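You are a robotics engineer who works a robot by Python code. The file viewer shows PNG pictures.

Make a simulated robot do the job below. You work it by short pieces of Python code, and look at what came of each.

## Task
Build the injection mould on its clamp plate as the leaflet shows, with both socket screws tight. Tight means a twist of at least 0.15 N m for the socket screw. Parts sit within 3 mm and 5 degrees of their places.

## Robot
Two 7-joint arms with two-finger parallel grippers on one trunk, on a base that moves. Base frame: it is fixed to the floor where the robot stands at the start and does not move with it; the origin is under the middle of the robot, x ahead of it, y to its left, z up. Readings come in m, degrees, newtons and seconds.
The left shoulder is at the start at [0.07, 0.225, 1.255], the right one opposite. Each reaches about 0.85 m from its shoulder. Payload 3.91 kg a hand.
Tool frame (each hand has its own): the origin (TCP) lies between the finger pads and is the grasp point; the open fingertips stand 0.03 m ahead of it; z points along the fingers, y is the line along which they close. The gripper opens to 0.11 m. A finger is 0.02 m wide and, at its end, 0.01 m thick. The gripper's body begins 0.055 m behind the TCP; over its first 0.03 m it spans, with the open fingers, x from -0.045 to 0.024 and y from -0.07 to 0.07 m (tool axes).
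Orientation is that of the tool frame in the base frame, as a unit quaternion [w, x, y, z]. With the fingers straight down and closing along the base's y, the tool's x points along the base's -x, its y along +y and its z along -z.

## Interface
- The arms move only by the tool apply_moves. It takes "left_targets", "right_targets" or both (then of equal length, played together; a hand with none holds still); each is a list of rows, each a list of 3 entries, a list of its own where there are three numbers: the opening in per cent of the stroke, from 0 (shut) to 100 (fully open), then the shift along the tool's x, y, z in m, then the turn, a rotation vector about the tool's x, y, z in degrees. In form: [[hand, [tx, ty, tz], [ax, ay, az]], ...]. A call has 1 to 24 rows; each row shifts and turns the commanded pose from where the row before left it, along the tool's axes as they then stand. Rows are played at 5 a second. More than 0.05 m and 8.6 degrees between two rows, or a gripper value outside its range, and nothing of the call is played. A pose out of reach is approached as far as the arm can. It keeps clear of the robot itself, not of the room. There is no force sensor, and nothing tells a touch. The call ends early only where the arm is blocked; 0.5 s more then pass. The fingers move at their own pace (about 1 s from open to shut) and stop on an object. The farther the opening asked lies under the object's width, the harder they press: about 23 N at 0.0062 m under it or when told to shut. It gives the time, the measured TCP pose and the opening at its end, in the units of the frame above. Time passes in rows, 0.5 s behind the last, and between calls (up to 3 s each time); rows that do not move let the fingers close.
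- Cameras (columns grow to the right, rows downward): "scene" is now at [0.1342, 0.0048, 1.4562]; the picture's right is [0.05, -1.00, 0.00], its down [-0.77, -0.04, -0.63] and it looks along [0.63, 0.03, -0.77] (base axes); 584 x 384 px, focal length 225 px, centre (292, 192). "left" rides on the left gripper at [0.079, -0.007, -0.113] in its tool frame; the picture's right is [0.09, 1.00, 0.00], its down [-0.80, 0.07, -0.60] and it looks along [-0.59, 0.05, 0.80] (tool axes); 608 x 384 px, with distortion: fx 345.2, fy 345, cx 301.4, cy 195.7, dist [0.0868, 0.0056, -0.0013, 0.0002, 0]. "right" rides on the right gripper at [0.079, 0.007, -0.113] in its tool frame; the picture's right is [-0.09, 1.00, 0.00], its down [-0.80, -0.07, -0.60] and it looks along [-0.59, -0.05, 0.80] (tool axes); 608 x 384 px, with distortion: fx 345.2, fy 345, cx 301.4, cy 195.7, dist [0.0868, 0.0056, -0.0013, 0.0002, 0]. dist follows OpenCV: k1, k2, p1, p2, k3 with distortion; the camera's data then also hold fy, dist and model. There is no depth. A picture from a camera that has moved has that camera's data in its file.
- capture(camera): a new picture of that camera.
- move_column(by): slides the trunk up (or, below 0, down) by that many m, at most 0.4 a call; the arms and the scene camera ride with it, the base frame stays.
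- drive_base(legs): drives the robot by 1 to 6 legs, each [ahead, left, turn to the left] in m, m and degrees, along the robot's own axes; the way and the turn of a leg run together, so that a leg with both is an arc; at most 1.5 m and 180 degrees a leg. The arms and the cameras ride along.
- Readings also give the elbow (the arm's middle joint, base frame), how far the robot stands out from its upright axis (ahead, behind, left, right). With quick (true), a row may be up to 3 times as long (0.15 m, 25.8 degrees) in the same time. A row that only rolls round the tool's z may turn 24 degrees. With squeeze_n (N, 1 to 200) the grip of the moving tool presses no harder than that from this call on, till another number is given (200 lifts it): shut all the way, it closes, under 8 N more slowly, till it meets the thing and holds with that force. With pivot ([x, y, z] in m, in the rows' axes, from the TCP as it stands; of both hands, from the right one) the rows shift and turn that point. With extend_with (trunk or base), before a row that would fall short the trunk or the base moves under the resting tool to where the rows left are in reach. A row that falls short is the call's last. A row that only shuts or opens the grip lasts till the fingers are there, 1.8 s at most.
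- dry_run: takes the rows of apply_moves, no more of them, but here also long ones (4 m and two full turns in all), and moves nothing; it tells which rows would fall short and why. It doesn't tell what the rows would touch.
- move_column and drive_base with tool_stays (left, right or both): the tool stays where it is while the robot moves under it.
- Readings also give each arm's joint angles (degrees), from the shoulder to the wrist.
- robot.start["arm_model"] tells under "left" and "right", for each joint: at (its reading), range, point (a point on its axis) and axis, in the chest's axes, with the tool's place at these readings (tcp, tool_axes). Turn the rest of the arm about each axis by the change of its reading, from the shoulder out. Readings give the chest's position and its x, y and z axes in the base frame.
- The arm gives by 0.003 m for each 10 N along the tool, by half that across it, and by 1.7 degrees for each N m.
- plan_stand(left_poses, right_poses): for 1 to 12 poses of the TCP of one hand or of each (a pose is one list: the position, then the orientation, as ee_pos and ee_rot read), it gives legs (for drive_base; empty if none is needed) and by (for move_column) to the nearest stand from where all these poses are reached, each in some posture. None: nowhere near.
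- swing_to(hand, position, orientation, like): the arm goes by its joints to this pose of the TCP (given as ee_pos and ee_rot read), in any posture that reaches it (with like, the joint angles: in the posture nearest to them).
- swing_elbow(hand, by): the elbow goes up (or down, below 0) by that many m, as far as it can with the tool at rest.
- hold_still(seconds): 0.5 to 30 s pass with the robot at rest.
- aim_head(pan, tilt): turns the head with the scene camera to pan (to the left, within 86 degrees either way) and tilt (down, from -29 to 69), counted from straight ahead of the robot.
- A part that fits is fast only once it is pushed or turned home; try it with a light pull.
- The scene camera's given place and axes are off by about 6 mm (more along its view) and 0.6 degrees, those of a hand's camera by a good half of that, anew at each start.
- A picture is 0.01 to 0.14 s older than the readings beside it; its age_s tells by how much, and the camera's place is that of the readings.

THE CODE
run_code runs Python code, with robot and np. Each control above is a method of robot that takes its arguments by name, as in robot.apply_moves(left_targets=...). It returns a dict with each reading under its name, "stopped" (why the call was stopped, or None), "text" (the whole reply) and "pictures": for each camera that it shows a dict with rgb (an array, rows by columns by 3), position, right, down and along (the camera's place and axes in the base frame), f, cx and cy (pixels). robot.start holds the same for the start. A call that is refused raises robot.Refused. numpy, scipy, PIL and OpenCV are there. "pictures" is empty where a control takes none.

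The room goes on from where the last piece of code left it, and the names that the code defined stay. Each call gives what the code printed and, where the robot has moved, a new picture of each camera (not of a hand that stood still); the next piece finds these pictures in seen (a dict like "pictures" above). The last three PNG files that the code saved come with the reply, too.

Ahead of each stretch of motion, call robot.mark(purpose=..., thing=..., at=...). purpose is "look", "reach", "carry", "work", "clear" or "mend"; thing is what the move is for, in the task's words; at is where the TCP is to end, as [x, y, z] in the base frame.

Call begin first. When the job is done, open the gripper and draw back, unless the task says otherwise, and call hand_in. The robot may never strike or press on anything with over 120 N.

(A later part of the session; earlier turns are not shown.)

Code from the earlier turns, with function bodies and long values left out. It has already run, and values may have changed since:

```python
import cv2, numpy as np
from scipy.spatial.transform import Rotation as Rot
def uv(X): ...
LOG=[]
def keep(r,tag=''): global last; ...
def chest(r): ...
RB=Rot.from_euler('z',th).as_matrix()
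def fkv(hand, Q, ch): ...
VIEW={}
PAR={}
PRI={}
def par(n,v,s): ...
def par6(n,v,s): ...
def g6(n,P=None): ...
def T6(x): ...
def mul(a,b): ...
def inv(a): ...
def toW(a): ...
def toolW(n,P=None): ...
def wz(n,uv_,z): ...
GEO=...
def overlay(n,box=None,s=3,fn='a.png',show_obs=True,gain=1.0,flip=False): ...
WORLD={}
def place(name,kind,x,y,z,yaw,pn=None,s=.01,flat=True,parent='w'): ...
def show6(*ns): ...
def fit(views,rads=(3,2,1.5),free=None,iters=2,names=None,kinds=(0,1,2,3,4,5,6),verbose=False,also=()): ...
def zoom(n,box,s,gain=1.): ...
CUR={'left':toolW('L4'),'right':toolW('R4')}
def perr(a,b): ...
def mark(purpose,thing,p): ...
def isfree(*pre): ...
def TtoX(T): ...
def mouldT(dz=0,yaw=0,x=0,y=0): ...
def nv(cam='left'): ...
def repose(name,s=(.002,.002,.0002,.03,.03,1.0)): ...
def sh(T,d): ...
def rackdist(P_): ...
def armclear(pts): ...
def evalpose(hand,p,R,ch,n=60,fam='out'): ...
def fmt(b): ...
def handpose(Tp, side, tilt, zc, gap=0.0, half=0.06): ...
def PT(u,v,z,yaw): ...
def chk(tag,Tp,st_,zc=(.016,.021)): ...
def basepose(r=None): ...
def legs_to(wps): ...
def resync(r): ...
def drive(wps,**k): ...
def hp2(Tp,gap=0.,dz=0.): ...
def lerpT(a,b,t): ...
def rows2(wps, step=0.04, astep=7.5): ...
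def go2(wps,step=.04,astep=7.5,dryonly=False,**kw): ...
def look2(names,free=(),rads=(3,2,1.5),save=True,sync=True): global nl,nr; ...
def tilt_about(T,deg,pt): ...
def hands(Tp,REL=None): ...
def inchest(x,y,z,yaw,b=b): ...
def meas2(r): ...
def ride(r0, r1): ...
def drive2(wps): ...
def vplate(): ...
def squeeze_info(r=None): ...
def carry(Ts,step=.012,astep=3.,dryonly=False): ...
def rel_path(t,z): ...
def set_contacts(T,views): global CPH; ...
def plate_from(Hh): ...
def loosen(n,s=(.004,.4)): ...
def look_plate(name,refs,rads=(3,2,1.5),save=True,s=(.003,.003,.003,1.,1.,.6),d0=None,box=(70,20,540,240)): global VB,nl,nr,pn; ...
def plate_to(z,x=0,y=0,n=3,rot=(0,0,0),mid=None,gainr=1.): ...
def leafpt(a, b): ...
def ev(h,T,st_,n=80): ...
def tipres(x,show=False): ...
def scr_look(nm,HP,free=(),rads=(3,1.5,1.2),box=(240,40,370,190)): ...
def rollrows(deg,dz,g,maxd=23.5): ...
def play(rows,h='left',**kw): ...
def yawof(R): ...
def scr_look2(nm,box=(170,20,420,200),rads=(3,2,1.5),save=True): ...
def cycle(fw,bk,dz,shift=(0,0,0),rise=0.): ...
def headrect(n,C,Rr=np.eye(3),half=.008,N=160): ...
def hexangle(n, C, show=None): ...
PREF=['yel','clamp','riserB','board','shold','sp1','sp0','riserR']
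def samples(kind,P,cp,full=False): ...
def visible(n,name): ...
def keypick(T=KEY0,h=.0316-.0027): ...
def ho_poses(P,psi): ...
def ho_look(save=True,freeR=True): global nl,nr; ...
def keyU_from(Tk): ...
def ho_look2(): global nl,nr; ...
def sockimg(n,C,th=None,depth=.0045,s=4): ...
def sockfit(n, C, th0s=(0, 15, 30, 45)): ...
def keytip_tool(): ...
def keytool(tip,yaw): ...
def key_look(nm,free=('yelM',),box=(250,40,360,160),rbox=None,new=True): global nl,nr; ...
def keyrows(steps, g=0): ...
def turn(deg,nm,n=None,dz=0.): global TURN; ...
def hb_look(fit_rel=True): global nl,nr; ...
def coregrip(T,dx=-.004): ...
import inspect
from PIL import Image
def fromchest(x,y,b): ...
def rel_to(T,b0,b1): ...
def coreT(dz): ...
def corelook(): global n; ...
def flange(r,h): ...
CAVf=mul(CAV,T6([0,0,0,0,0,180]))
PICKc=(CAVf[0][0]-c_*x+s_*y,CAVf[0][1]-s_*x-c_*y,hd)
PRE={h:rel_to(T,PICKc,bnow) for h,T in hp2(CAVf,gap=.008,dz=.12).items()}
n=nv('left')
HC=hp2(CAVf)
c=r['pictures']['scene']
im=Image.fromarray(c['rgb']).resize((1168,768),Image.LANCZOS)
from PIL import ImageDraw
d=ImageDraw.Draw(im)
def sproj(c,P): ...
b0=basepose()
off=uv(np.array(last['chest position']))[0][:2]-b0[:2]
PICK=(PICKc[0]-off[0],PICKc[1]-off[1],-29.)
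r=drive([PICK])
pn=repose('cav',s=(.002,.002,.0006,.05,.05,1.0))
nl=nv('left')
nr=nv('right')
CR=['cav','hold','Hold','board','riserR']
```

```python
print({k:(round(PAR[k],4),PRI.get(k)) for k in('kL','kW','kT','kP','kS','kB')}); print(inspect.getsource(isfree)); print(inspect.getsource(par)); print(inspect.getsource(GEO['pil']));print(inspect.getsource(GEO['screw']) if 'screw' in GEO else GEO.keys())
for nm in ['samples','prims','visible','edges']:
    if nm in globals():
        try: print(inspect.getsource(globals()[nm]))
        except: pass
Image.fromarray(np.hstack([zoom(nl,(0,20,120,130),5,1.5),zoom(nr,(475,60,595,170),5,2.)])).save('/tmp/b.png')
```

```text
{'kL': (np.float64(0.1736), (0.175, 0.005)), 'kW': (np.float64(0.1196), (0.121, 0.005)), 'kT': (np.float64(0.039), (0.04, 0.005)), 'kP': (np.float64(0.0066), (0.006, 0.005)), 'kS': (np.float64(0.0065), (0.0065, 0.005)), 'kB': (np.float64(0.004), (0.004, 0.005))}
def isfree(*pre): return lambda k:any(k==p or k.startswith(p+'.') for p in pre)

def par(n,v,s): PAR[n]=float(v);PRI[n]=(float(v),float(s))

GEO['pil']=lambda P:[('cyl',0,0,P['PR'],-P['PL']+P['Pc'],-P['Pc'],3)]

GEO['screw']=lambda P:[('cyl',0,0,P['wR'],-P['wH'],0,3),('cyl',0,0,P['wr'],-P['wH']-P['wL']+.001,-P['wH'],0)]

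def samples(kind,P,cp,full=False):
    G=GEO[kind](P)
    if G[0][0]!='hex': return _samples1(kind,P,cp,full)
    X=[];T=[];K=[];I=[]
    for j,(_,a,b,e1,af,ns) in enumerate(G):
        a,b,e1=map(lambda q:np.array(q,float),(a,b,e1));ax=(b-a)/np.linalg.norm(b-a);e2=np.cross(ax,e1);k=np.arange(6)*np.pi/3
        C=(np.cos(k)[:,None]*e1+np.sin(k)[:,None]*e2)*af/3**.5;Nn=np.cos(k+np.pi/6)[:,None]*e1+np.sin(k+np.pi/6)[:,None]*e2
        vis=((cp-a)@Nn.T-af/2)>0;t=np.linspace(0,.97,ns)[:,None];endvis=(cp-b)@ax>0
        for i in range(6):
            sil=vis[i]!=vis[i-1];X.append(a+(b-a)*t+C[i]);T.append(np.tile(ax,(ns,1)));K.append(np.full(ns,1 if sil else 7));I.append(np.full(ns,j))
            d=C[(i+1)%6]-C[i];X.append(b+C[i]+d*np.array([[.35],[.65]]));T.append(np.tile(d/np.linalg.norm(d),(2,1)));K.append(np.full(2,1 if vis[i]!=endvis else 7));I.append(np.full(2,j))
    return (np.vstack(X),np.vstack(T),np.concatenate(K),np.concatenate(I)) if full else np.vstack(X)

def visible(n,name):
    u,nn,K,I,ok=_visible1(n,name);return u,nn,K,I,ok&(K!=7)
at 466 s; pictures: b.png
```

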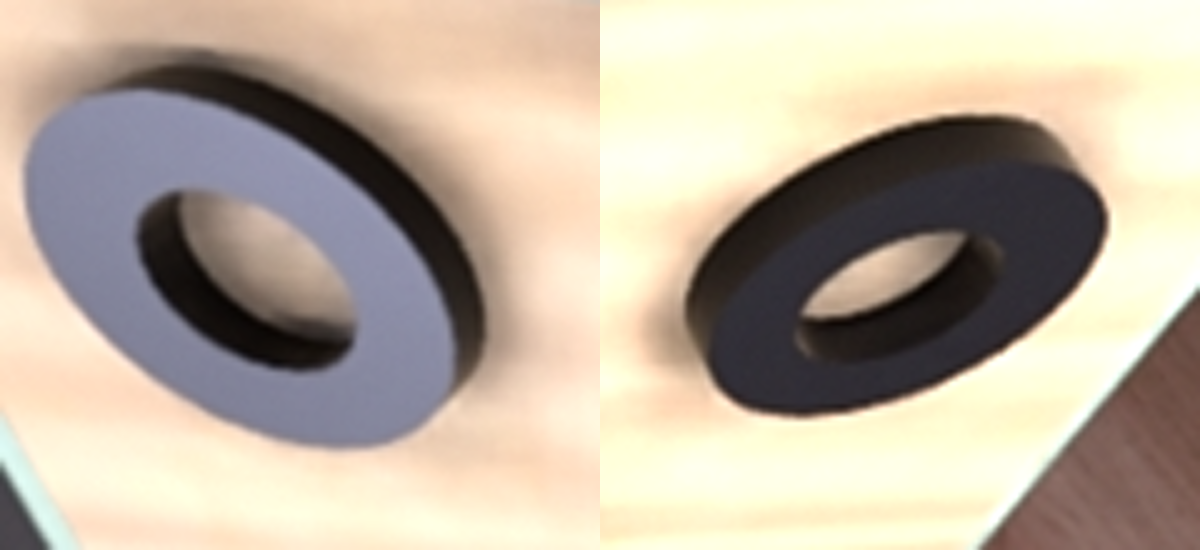

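```python
print([k for k in PAR if '.' not in k])
w=wz(nl,(49.5,76),.881);w2=wz(nr,(475+300/5,60+298/5),.881);print(w,w2)
for k,v,s in(('ringR',.03,.004),('ringr',.015,.004),('ringT',.010,.003)): par(k,v,s)
GEO['ring']=lambda P:[('cyl',0,0,P['ringR'],-P['ringT'],0,3),('hole',0,0,P['ringr'])]
w=np.ravel(w);place('ring','ring',w[0],w[1],.881,0,s=.005)
for k in(nl,nr): VIEW[k]['objs']['ring']=WORLD['ring']
fit([nl,nr],(5,3,2,1.5),isfree('ring0','ringR','ringr','ringT'),names=['ring']);show6('ring0');print({k:round(PAR[k],4) for k in('ringR','ringr','ringT')})
fit([nl,nr],(2,1.5),isfree('v'+nl,'v'+nr,pn,'kT','kW','kL','kB'),names=CR);show6('v'+nl,'v'+nr,pn);print({k:round(PAR[k],4) for k in('kL','kW','kT','kP','kS','kB')})
Image.fromarray(np.hstack([overlay(nl,(0,20,120,130),5,fn=None,gain=1.5),overlay(nr,(475,60,595,170),5,fn=None,gain=2.)])).save('/tmp/b.png')
```

```text
['px', 'py', 'ex', 'ey', 'gy', 'cL', 'cW', 'cT', 'cR', 'cS', 'gR', 'gH', 'rL', 'rW', 'rT', 'rP', 'rG', 'bL', 'bW', 'bT', 'bE', 'bG', 'yL', 'yW', 'yT', 'yP', 'yS', 'yE', 'sL', 'sW', 'sH', 'sP', 'sS', 'kL', 'kW', 'kT', 'kP', 'kS', 'kB', 'oL', 'oW', 'oT', 'oE', 'hL', 'hW', 'hT', 'hD', 'hR', 'HL', 'HW', 'HT', 'HD', 'HR', 'pR', 'pL', 'PR', 'PL', 'zt', 'fw', 'fz', 'fo', 'phR', 'phH', 'qL', 'qW', 'qT', 'wa', 'Pc', 'Ptop', 'tL', 'tW', 'tT', 'wR', 'wH', 'wr', 'wL', 'jL', 'jS', 'jA']
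[0.5528 0.4579 0.881 ] [0.555  0.4593 0.881 ]
n 819 med 0.218 step 0.029
ring0 [553.21 456.97 882.55   0.     0.    -0.15] +- [0.06 0.07 0.12 0.03 0.03 5.  ]
{'ringR': np.float64(0.0278), 'ringr': np.float64(0.0143), 'ringT': np.float64(0.0115)}
n 821 med 0.193 step 0.008
vL253 [ 1.44  0.98  0.53 -0.07  0.13  0.01] +- [0.27 0.2  0.26 0.07 0.11 0.03]
vR254 [-0.34  1.9  -0.23 -0.08 -0.   -0.03] +- [0.21 0.16 0.28 0.03 0.08 0.03]
cav_252 [511.39 263.78 924.73  -0.02  -0.02  89.1 ] +- [0.1  0.09 0.19 0.04 0.05 0.04]
{'kL': np.float64(0.1736), 'kW': np.float64(0.1199), 'kT': np.float64(0.0395), 'kP': np.float64(0.0066), 'kS': np.float64(0.0065), 'kB': np.float64(0.0052)}
at 466 s; pictures: b.png
```

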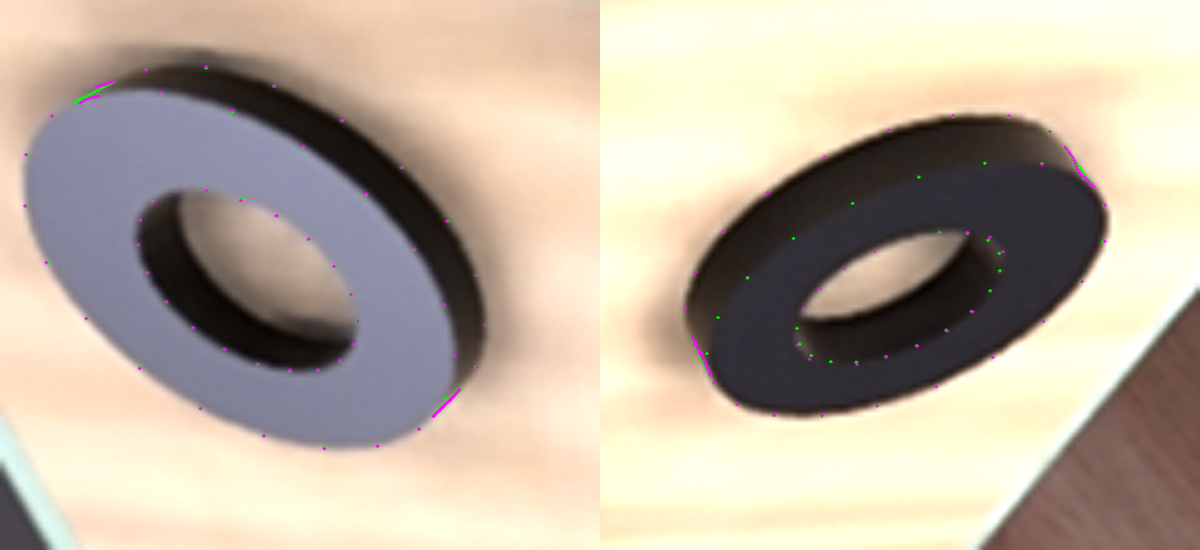

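```python
for k in(nl,nr): CUR[VIEW[k]['cam']]=toolW(k)
CAV=T6(g6(pn)); CAVf=mul(CAV,T6([0,0,0,0,0,180]))
H1=hp2(CAVf,gap=.008,dz=.055);H2=hp2(CAVf,gap=.008,dz=.010)
r=go2([H1,dict(H2,n=3)])
def lookc(free=()):
    global nl,nr
    nl=nv('left');nr=nv('right')
    for k in(nl,nr): loosen(k,(.003,.25))
    fit([nl,nr],(5,3,1.5),isfree('v'+nl,'v'+nr,*free),names=CR+['ring']);show6('v'+nl,'v'+nr,*free)
    for k in(nl,nr): print(VIEW[k]['cam'],'vision-commanded',*perr(toolW(k),VIEW[k]['exp']))
    Image.fromarray(np.vstack([overlay(k,(0,0,608,260),2,fn=None,gain=1.2) for k in(nl,nr)])).save('/tmp/a.png')
lookc()
```

```text
t 467.7 stopped None
 left [0.5899 0.2639 0.9376] grip 0.0494 q [89, 19, -126, 49, -62, 27, -27] elb [0.41 0.44 1.33] read-exp [-1.82  1.41 -2.11] [-0.08 -0.09 -0.2 ]
 right [0.4262 0.2629 0.9157] grip 0.0499 q [79, -13, -112, 67, -56, -17, 142] elb [0.18 0.05 1.28] read-exp [-0.26 -2.2  -0.83] [ 0.05 -0.08  0.07] chest [-0.051  0.342  1.344]
n 236 med 0.152 step 0.0
vL255 [1.41 0.1  1.12 0.02 0.21 0.02] +- [0.1  0.08 0.1  0.07 0.13 0.03]
vR256 [ 0.25  1.19  0.07 -0.04  0.03  0.01] +- [0.27 0.35 0.4  0.14 0.22 0.2 ]
left vision-commanded [-0.85  1.24 -1.19] [-0.06  0.14 -0.14]
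right vision-commanded [-0.91 -1.57 -1.36] [0.04 0.03 0.11]
at 468 s; pictures: scene, right, left, a.png
```

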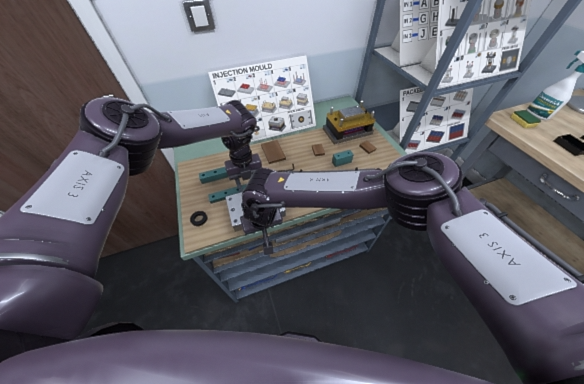

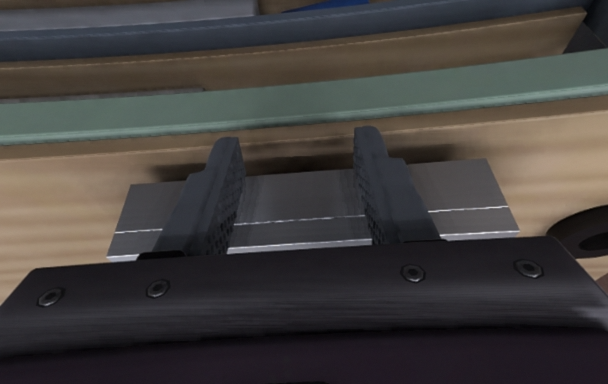

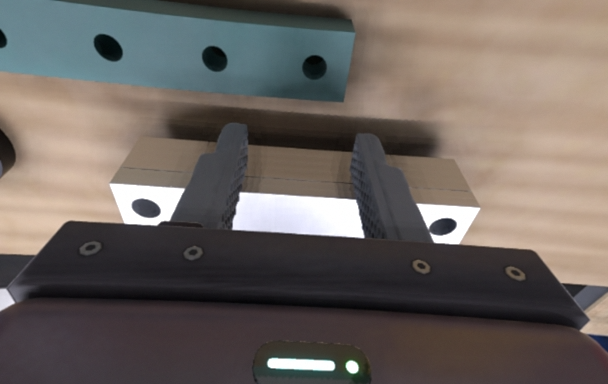

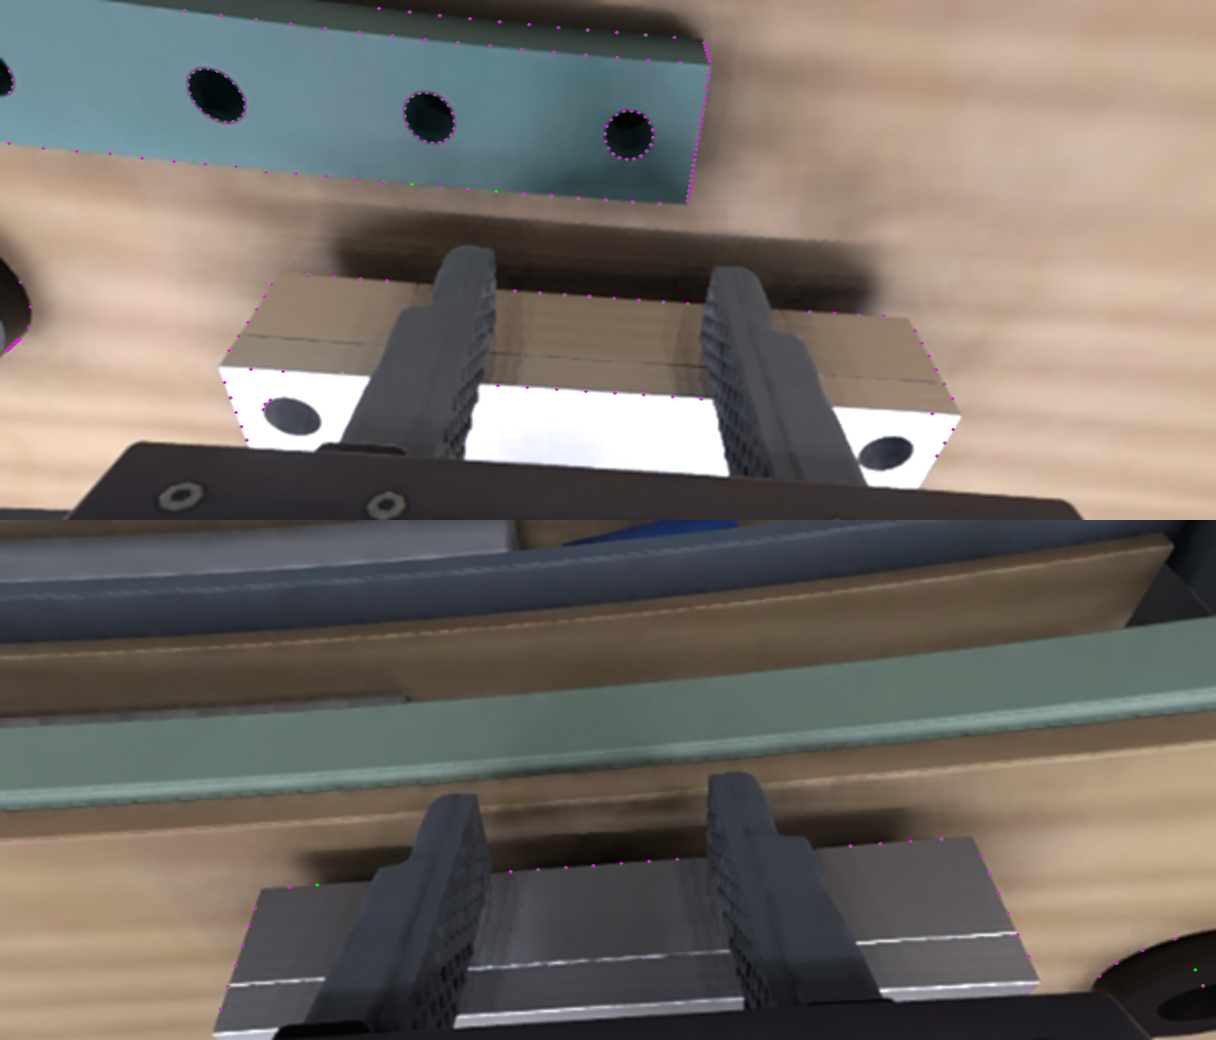

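```python
def jac(h,q,ch,pt_tool):
    T,A,pts,ax=fkv(h,np.array([q]),ch);P_=T[0]+A[0]@pt_tool
    J=np.vstack([np.cross(ax[0],P_-pts[0]).T,ax[0].T]);Z=np.kron(np.eye(2),RB.T);return Z@J
def comp(h,r,k,pt=np.array([-.0095,0,.027])):
    J=jac(h,r[h+'_joint angles'],chest(r),pt);return J@np.diag(1/np.array(k))@J.T
for k in ([1200,1200,600,600,200,200,34],[1200,1200,1200,1200,300,300,34],[1500,1500,700,700,120,120,34],[1500,1500,1000,1000,60,60,34],[1500,1500,1000,1000,34,34,34]):
    print(k)
    for i in (131,136,len(LOG)-1):
        r=LOG[i][1];m=meas2(r);d=m['left'][0]-m['right'][0];d[2]=0;d/=np.linalg.norm(d);ax_=np.cross(d,[0,0,1])
        o=[]
        for h,s in(('left',1),('right',-1)):
            C=comp(h,r,k);x=C[:,:3]@(s*d);o.append(np.r_[x[:3]@d*1e3,x[:3]@ax_*1e3,x[2]*1e3,np.degrees(x[3:]@ax_),C[2,2]*1e3])
        tot=o[0][0]-o[1][0];ta=o[0][3]-o[1][3]
        print('  ',i,'L',o[0].round(3),'R',o[1].round(3),'deg/26mm %.2f  N@26mm %.1f dz@26 %.1f'%(ta/tot*26,26/tot,(o[0][2]-o[1][2])/tot*26))
```

```text
[1200, 1200, 600, 600, 200, 200, 34]
   131 L [ 0.952  0.059 -0.112  0.111  0.303] R [-0.919  0.153 -0.245 -0.109  0.389] deg/26mm 3.06  N@26mm 13.9 dz@26 1.8
   136 L [ 0.616 -0.143  0.199  0.097  0.335] R [-0.511 -0.089 -0.265 -0.089  0.335] deg/26mm 4.27  N@26mm 23.1 dz@26 10.7
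   231 L [ 0.679 -0.094  0.182  0.102  0.294] R [-0.593 -0.139 -0.302 -0.092  0.314] deg/26mm 3.95  N@26mm 20.4 dz@26 9.9
[1200, 1200, 1200, 1200, 300, 300, 34]
   131 L [ 0.678  0.048 -0.062  0.07   0.27 ] R [-0.633  0.112 -0.144 -0.066  0.315] deg/26mm 2.69  N@26mm 19.8 dz@26 1.6
   136 L [ 0.421 -0.095  0.171  0.065  0.301] R [-0.354 -0.081 -0.207 -0.063  0.26 ] deg/26mm 4.29  N@26mm 33.6 dz@26 12.7
   231 L [ 0.466 -0.055  0.166  0.069  0.259] R [-0.409 -0.119 -0.23  -0.065  0.232] deg/26mm 3.97  N@26mm 29.7 dz@26 11.7
[1500, 1500, 700, 700, 120, 120, 34]
   131 L [ 1.04  -0.022 -0.115  0.151  0.248] R [-1.025  0.085 -0.282 -0.146  0.341] deg/26mm 3.74  N@26mm 12.6 dz@26 2.1
   136 L [ 0.731 -0.086  0.149  0.133  0.273] R [-0.675  0.    -0.292 -0.131  0.299] deg/26mm 4.87  N@26mm 18.5 dz@26 8.2
   231 L [ 0.779 -0.041  0.119  0.137  0.243] R [-0.715 -0.053 -0.331 -0.13   0.29 ] deg/26mm 4.64  N@26mm 17.4 dz@26 7.8
[1500, 1500, 1000, 1000, 60, 60, 34]
   131 L [ 1.446 -0.185 -0.133  0.256  0.234] R [-1.447 -0.031 -0.395 -0.245  0.351] deg/26mm 4.50  N@26mm 9.0 dz@26 2.4
   136 L [1.11  0.013 0.105 0.231 0.257] R [-1.145  0.165 -0.425 -0.244  0.308] deg/26mm 5.48  N@26mm 11.5 dz@26 6.1
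   231 L [1.139 0.064 0.048 0.236 0.233] R [-1.108  0.093 -0.473 -0.233  0.315] deg/26mm 5.43  N@26mm 11.6 dz@26 6.0
[1500, 1500, 1000, 1000, 34, 34, 34]
   131 L [ 2.204 -0.402 -0.193  0.431  0.239] R [-2.238 -0.162 -0.623 -0.412  0.417] deg/26mm 4.94  N@26mm 5.9 dz@26 2.5
   136 L [1.775 0.117 0.064 0.39  0.26 ] R [-1.909  0.387 -0.651 -0.42   0.375] deg/26mm 5.72  N@26mm 7.1 dz@26 5.0
   231 L [ 1.789  0.181 -0.039  0.396  0.245] R [-1.784  0.281 -0.723 -0.397  0.407] deg/26mm 5.77  N@26mm 7.3 dz@26 5.0
at 468 s; pictures: none, as the robot has not moved
```

```python
for i in range(217,len(LOG)):
    r=LOG[i][1];c,Rc=chest(r);b_=basepose(r);cl=mul(inv(PT(b_[0],b_[1],0,b_[2])),toW((c,Rc)));m=meas2(r)
    print(i,'%.1f'%r['time'],(cl[0]*1e3).round(2),np.degrees(Rot.from_matrix(cl[1]).as_rotvec()).round(3),m['left'][0].round(4),m['right'][0].round(4),b_.round(4))
print(last['text'])
```

```text
217 439.5 [   6.68   -2.35 1348.9 ] [-0.06   0.289 -0.074] [0.7941 0.3789 0.9406] [0.6629 0.1272 0.9022] [ 0.1723  0.1648 -5.3   ]
218 442.2 [   7.37   -2.72 1346.  ] [-0.067  0.271 -0.074] [0.7937 0.3788 0.9406] [0.6406 0.1233 1.0683] [ 0.1722  0.1648 -5.3   ]
219 443.3 [   7.7    -2.86 1346.3 ] [-0.063  0.289 -0.074] [0.7941 0.3768 0.9082] [0.6415 0.1242 1.0687] [ 0.1723  0.1648 -5.3   ]
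220 444.5 [   7.17   -3.27 1346.4 ] [-0.046  0.262 -0.08 ] [0.7937 0.3773 0.9087] [0.6414 0.1239 1.0688] [ 0.1722  0.1648 -5.3   ]
221 446.7 [   7.43   -2.   1345.2 ] [-0.08   0.368 -0.074] [0.7786 0.282  1.0494] [0.6416 0.1229 1.0686] [ 0.1722  0.1648 -5.3   ]
222 449.7 [  13.31    3.63 1346.2 ] [-0.009  0.389 -0.2  ] [ 0.7837 -0.2493  1.0499] [ 0.5994 -0.3487  1.067 ] [  0.1708  -0.1455 -26.2   ]
223 450.9 [  12.81    4.61 1345.6 ] [-0.052  0.373 -0.171] [ 0.788  -0.2564  1.0233] [ 0.6007 -0.347   1.0669] [  0.1708  -0.1452 -26.2   ]
224 452.1 [  12.7     4.78 1345.6 ] [-0.064  0.372 -0.171] [ 0.7878 -0.2556  1.0044] [ 0.6007 -0.3468  1.0668] [  0.1708  -0.1452 -26.2   ]
225 453.2 [  10.48    4.56 1346.  ] [-0.052  0.32  -0.169] [ 0.7875 -0.2555  0.9908] [ 0.6005 -0.3461  1.0682] [  0.1708  -0.1452 -26.2   ]
226 454.7 [  10.11    4.21 1345.9 ] [-0.034  0.303 -0.171] [ 0.7873 -0.2585  1.0473] [ 0.6    -0.3475  1.0673] [  0.1708  -0.1452 -26.2   ]
227 458.1 [  10.09    5.74 1343.5 ] [-0.092  0.287 -0.171] [ 0.8319 -0.197   1.0469] [ 0.6678 -0.2031  1.0273] [  0.1708  -0.1452 -26.2   ]
228 460.1 [  10.09    5.74 1343.5 ] [-0.092  0.287 -0.171] [ 0.8319 -0.1972  1.047 ] [ 0.6678 -0.2032  1.0274] [  0.1708  -0.1452 -26.2   ]
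229 462.0 [  10.09    5.74 1343.5 ] [-0.09   0.291 -0.171] [ 0.832  -0.1971  1.047 ] [ 0.6678 -0.2032  1.0274] [  0.1708  -0.1452 -26.2   ]
230 465.7 [  11.06    0.38 1344.4 ] [-0.103  0.279  0.106] [0.5983 0.2606 1.0473] [0.4336 0.2625 1.0269] [ -0.0587   0.3462 -28.9   ]
231 467.7 [   9.27   -0.01 1343.8 ] [-0.093  0.297  0.098] [0.5899 0.2639 0.9376] [0.4262 0.2629 0.9157] [ -0.0587   0.3463 -28.9   ]
time: 467.7
left_ee_pos: [0.6139, 0.2019, 0.9376]
left_ee_rot: [-0.002, 0.997, -0.061, -0.047]
left_grip_width: 0.0494
left_joint angles: [88.8, 19.3, -126.5, 48.8, -62.3, 27.0, -27.3]
left_elbow: [0.4493, 0.3976, 1.3253]
right_ee_pos: [0.451, 0.2177, 0.9157]
right_ee_rot: [0.157, 0.058, 0.986, -0.009]
right_grip_width: 0.0499
right_joint angles: [78.9, -12.7, -112.2, 67.4, -56.5, -17.3, 141.7]
right_elbow: [0.1886, 0.0326, 1.2817]
left joints allow a turn about the tool's z of: [160.0, -220.0]
right joints allow a turn about the tool's z of: [100.0, -70.0]
trunk travel left (down, up): [-0.839, 0.101]
robot x, y, heading: [-0.0228, 0.3505, -34.8]
stands out: [0.707, 0.265, 0.389, 0.289]
chest position: [-0.0152, 0.3452, 1.3438]
chest axes: [[0.8221, -0.5693, -0.0052], [0.5693, 0.8221, -0.0016], [0.0052, -0.0016, 1.0]]
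head pan, tilt: [8.0, 52.0]
at 468 s; pictures: none, as the robot has not moved
```

```python
KJ=[1500,1500,700,700,120,120,34]
for k in(nl,nr):
    h=VIEW[k]['cam'];T=toolW(k);CUR[h]=((T[0]+CUR[h][0]*.5)/1.5,CUR[h][1])
Ha=hp2(CAVf,gap=.005,dz=.0008);Hb=hp2(CAVf,gap=0,dz=.0005)
def sq(H,f):
    return {'left':sh(H['left'],CAVf[1]@np.array([0,-.0167,-.0025])*f),'right':sh(H['right'],CAVf[1]@np.array([0,.0153,.0065])*f)}
Hs=sq(Hb,1.)
r=go2([dict(Ha,n=2),dict(Hb,n=1),dict(Hs,n=5)])
pn=repose('cav',s=(.002,.002,.0008,.6,.6,1.0))
lookc((pn,))
Tpl=mul(T6(g6(pn)),T6([0,0,0,0,0,180]))
def contacts(Tp):
    for k in(nl,nr):
        h=VIEW[k]['cam'];A=mul(inv(Tp),toolW(k));s=1 if h=='left' else -1
        tip=[A[0]+A[1]@np.array([-.0095,y,.0316]) for y in(-.03,.03)]
        print(h,'tip corners',(np.array(tip)*1e3).round(1).tolist(),'tilt %.1f'%np.degrees(np.arcsin(-s*A[1][1,2])))
contacts(Tpl)
```

```text
t 469.4 stopped None
 left [0.5815 0.2633 0.9322] grip 0.0494 q [89, 23, -124, 56, -60, 20, -24] elb [0.41 0.46 1.33] read-exp [14.5   0.36  4.5 ] [-0.16 -2.96  0.38]
 right [0.4353 0.2649 0.9079] grip 0.0499 q [78, -16, -112, 60, -58, -13, 138] elb [0.19 0.07 1.28] read-exp [-14.52   0.2   -5.63] [-0.12  2.82  0.3 ] chest [-0.051  0.341  1.344]
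n 209 med 0.19 step 0.006
vL257 [ 2.05  0.47 -0.97 -0.09  0.17 -0.01] +- [0.15 0.12 0.23 0.16 0.19 0.07]
vR258 [-0.01  1.23 -0.05  0.11 -0.06 -0.01] +- [0.3  0.39 0.59 0.18 0.24 0.23]
cav_256 [512.06 264.34 924.51  -0.03  -0.18  89.37] +- [0.16 0.15 0.36 0.21 0.25 0.17]
left vision-commanded [16.98  1.36  4.69] [-0.2  -2.75  0.39]
right vision-commanded [-14.82   1.03  -5.11] [0.02 2.83 0.39]
left tip corners [[-30.6, 60.8, -23.5], [29.4, 60.9, -23.3]] tilt 2.9
right tip corners [[29.4, -59.7, -43.9], [-30.6, -59.8, -43.9]] tilt 15.0
at 469 s; pictures: scene, right, left, a.png
```

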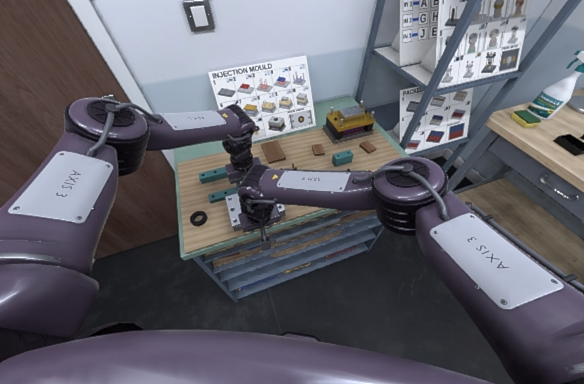

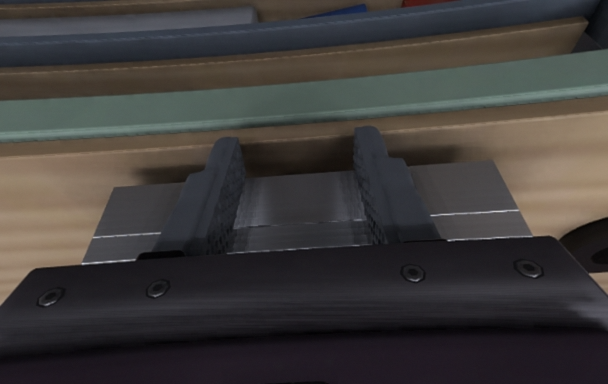

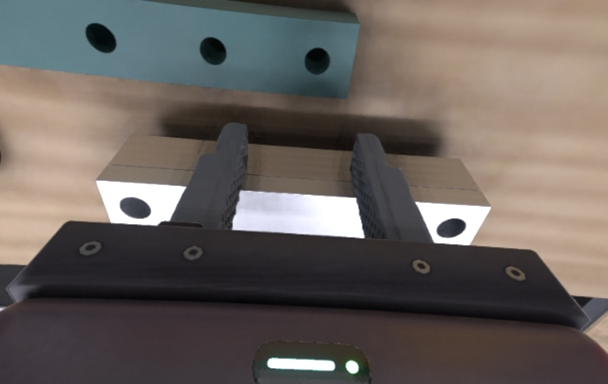

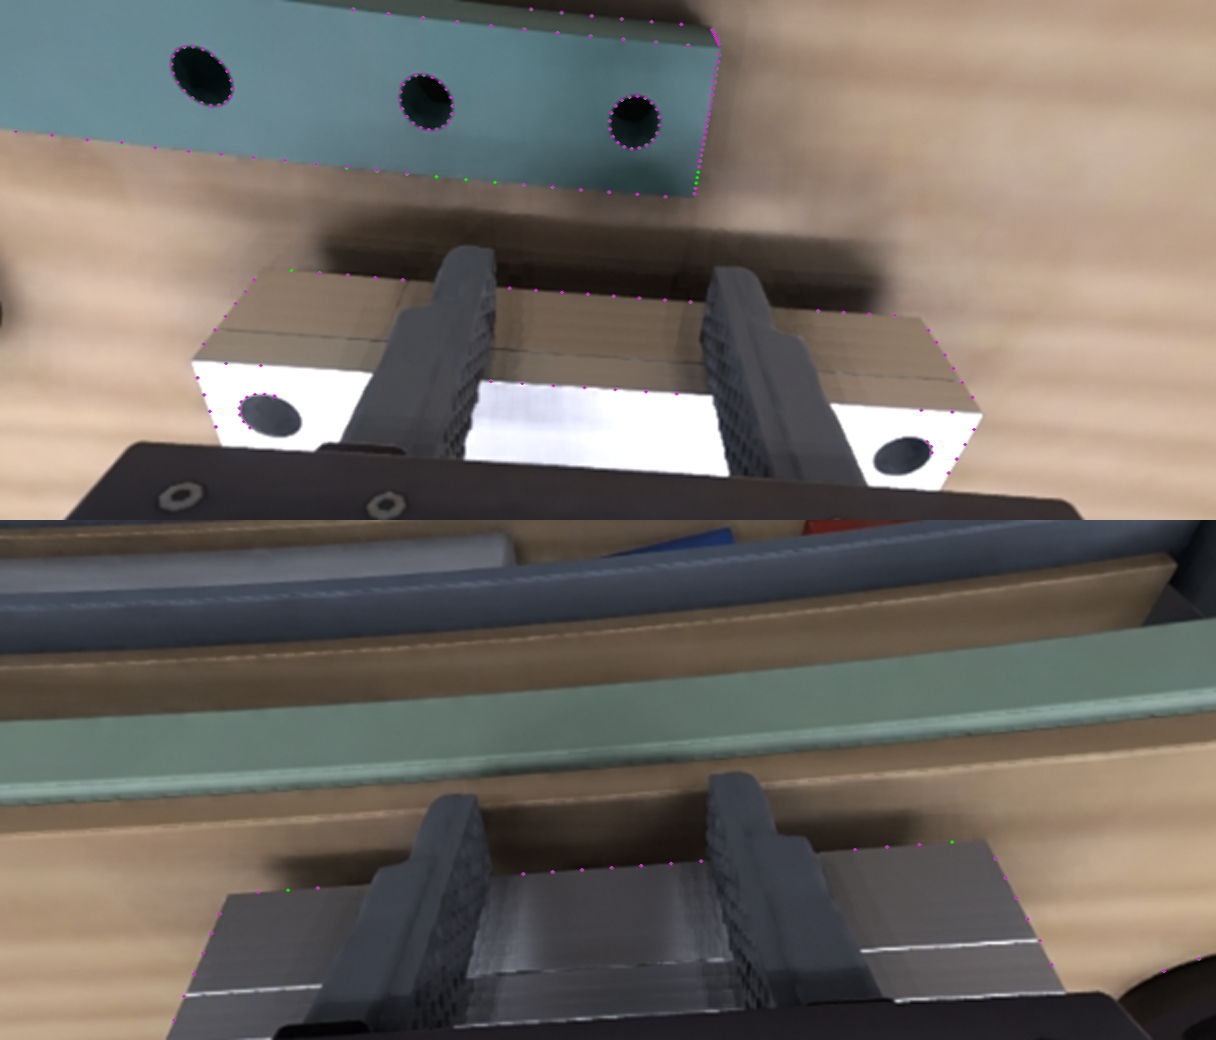

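```python
CP={'left':np.array([[.03,.06,-.0235],[-.03,.06,-.0235]]),'right':np.array([[.03,-.06,-.0395],[-.03,-.06,-.0395]])}
set_contacts(Tpl,[nl,nr])
VB={VIEW[k]['cam']:np.array(g6('v'+k)) for k in(nl,nr)}
G0={h:VIEW[k]['f32'].copy() for h,k in(('left',nl),('right',nr))}
WORLD['cav']=('cav',pn,'w'); par6('cavF',TtoX(Tpl),[.002]*3+[1]*3); WORLD['cav']=('cav','cavF','w')
mark('carry','cavity plate',hp2(mouldT(.1013,180))['left'][0])
r=go2([dict(left=sh(CUR['left'],[0,0,.009]),right=sh(CUR['right'],[0,0,.011]),n=3)])
def chestinfo(r=None):
    r=r or last;c,Rc=chest(r);b_=basepose(r);cl=mul(inv(PT(b_[0],b_[1],0,b_[2])),toW((c,Rc)));print('chest',(cl[0]*1e3).round(2),np.degrees(Rot.from_matrix(cl[1]).as_rotvec()).round(3))
chestinfo(LOG[-2][1]);chestinfo()
Tpl=look_plate('cav',['hold','Hold','board','ring'],box=(50,20,560,245));contacts(Tpl)
```

```text
t 470.3 stopped None
 left [0.5817 0.2654 0.9425] grip 0.0494 q [90, 24, -124, 58, -61, 19, -23] elb [0.41 0.46 1.33] read-exp [14.68  2.49  5.8 ] [-0.35 -3.43  0.74]
 right [0.4339 0.2669 0.9146] grip 0.0499 q [78, -16, -111, 61, -59, -13, 139] elb [0.19 0.07 1.28] read-exp [-15.93   2.17  -9.93] [-0.06  3.39  0.53] chest [-0.047  0.342  1.344]
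chest [   9.22   -0.29 1343.7 ] [-0.077  0.293  0.091]
chest [  12.06    1.57 1343.7 ] [-0.133  0.373  0.106]
n 134 med 0.212 step 0.024
n 203 med 0.19 step 0.032
vL259 [ 1.68 -0.54 -0.75  0.03  0.06 -0.09] +- [0.21 0.11 0.26 0.11 0.21 0.05]
vR260 [ 0.01  1.12 -0.8   0.11 -0.07 -0.03] +- [0.35 0.47 0.79 0.22 0.28 0.26]
cav_258 [512.33 266.46 929.28  -0.29   0.79 -90.87] +- [0.25 0.22 0.57 0.28 0.35 0.22]
left contact slip (mm) [[1.5, 0.2, 4.7], [1.5, -0.3, 5.0]]
right contact slip (mm) [[0.3, -0.0, 0.0], [0.3, -0.4, 0.3]]
plate in mould frame (x=-v,y=+u): mm [-514.89 -278.82   36.69] deg [-0.82 -0.32 -0.49]
left tip corners [[-29.1, 60.5, -18.5], [30.9, 61.1, -18.6]] tilt 1.3
right tip corners [[29.7, -59.7, -43.9], [-30.3, -60.2, -43.6]] tilt 15.4
at 470 s; pictures: scene, right, left, a.png
```

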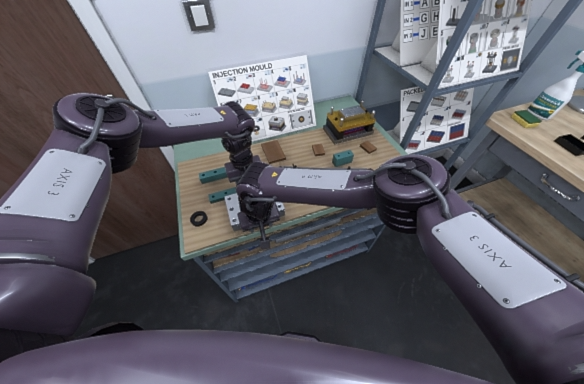

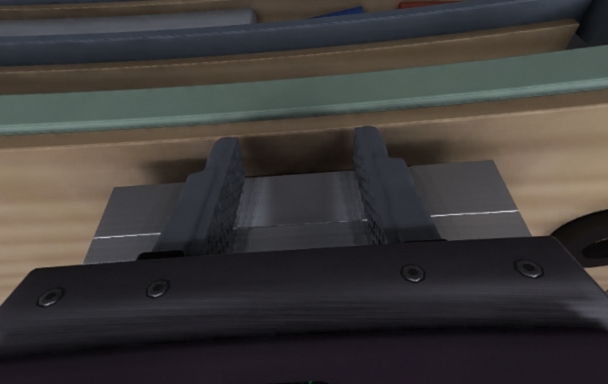

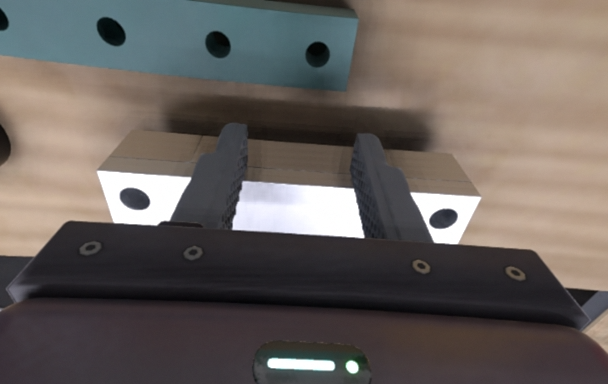

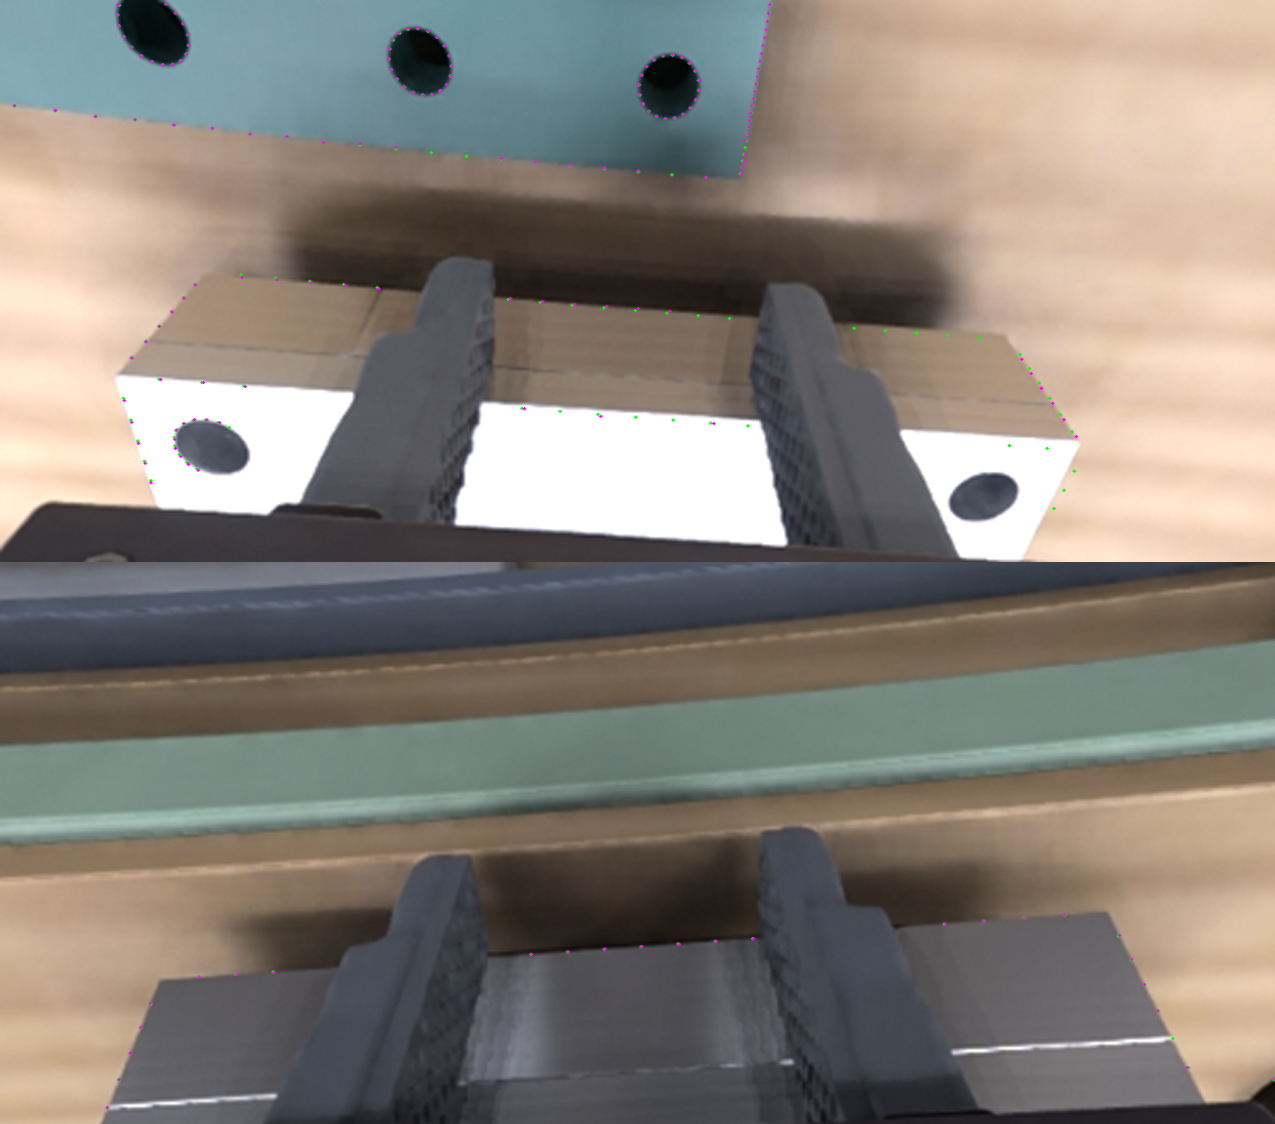

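```python
x=np.array(g6(pn));best=[]
for dz,ry in((-.002,2.5),(-.0025,3.5),(-.001,1.5)):
    T=mul(Tpl,T6([0,0,dz,-ry,0,0]));par6(pn,TtoX(T),(.003,.003,.003,2.,2.,.6))
    fit([nl,nr],(6,4,2.5,1.5),isfree('v'+nl,'v'+nr,pn),names=['cav','hold','Hold','board','ring']);show6(pn)
T=T6(g6(pn));contacts(T)
print('bottom corners z',[round((T[0]+T[1]@np.array([x_,y_,-.0395]))[2],4) for x_,y_ in((.087,.06),(-.087,.06),(.087,-.06),(-.087,-.06))])
Image.fromarray(np.vstack([overlay(k,(50,20,560,245),2.5,fn=None,gain=1.2) for k in(nl,nr)])).save('/tmp/a.png')
Image.fromarray(np.vstack([zoom('L257',(150,100,450,240),4,1.4),zoom(nl,(150,100,450,240),4,1.4)])).save('/tmp/b.png')
```

```text
n 222 med 0.145 step 0.0
cav_258 [512.37 266.55 928.66   0.09   1.4  -90.48] +- [0.19 0.16 0.45 0.23 0.29 0.16]
n 221 med 0.145 step 0.022
cav_258 [512.37 266.55 928.68   0.09   1.42 -90.47] +- [0.19 0.16 0.45 0.23 0.29 0.16]
n 222 med 0.146 step 0.0
cav_258 [512.37 266.55 928.66   0.09   1.39 -90.48] +- [0.19 0.16 0.45 0.23 0.29 0.16]
left tip corners [[-28.5, 60.9, -17.3], [31.5, 61.0, -17.0]] tilt 0.8
right tip corners [[29.4, -59.7, -43.9], [-30.6, -59.8, -43.9]] tilt 16.0
bottom corners z [np.float64(0.8876), np.float64(0.8878), np.float64(0.8905), np.float64(0.8908)]
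at 470 s; pictures: a.png, b.png
```

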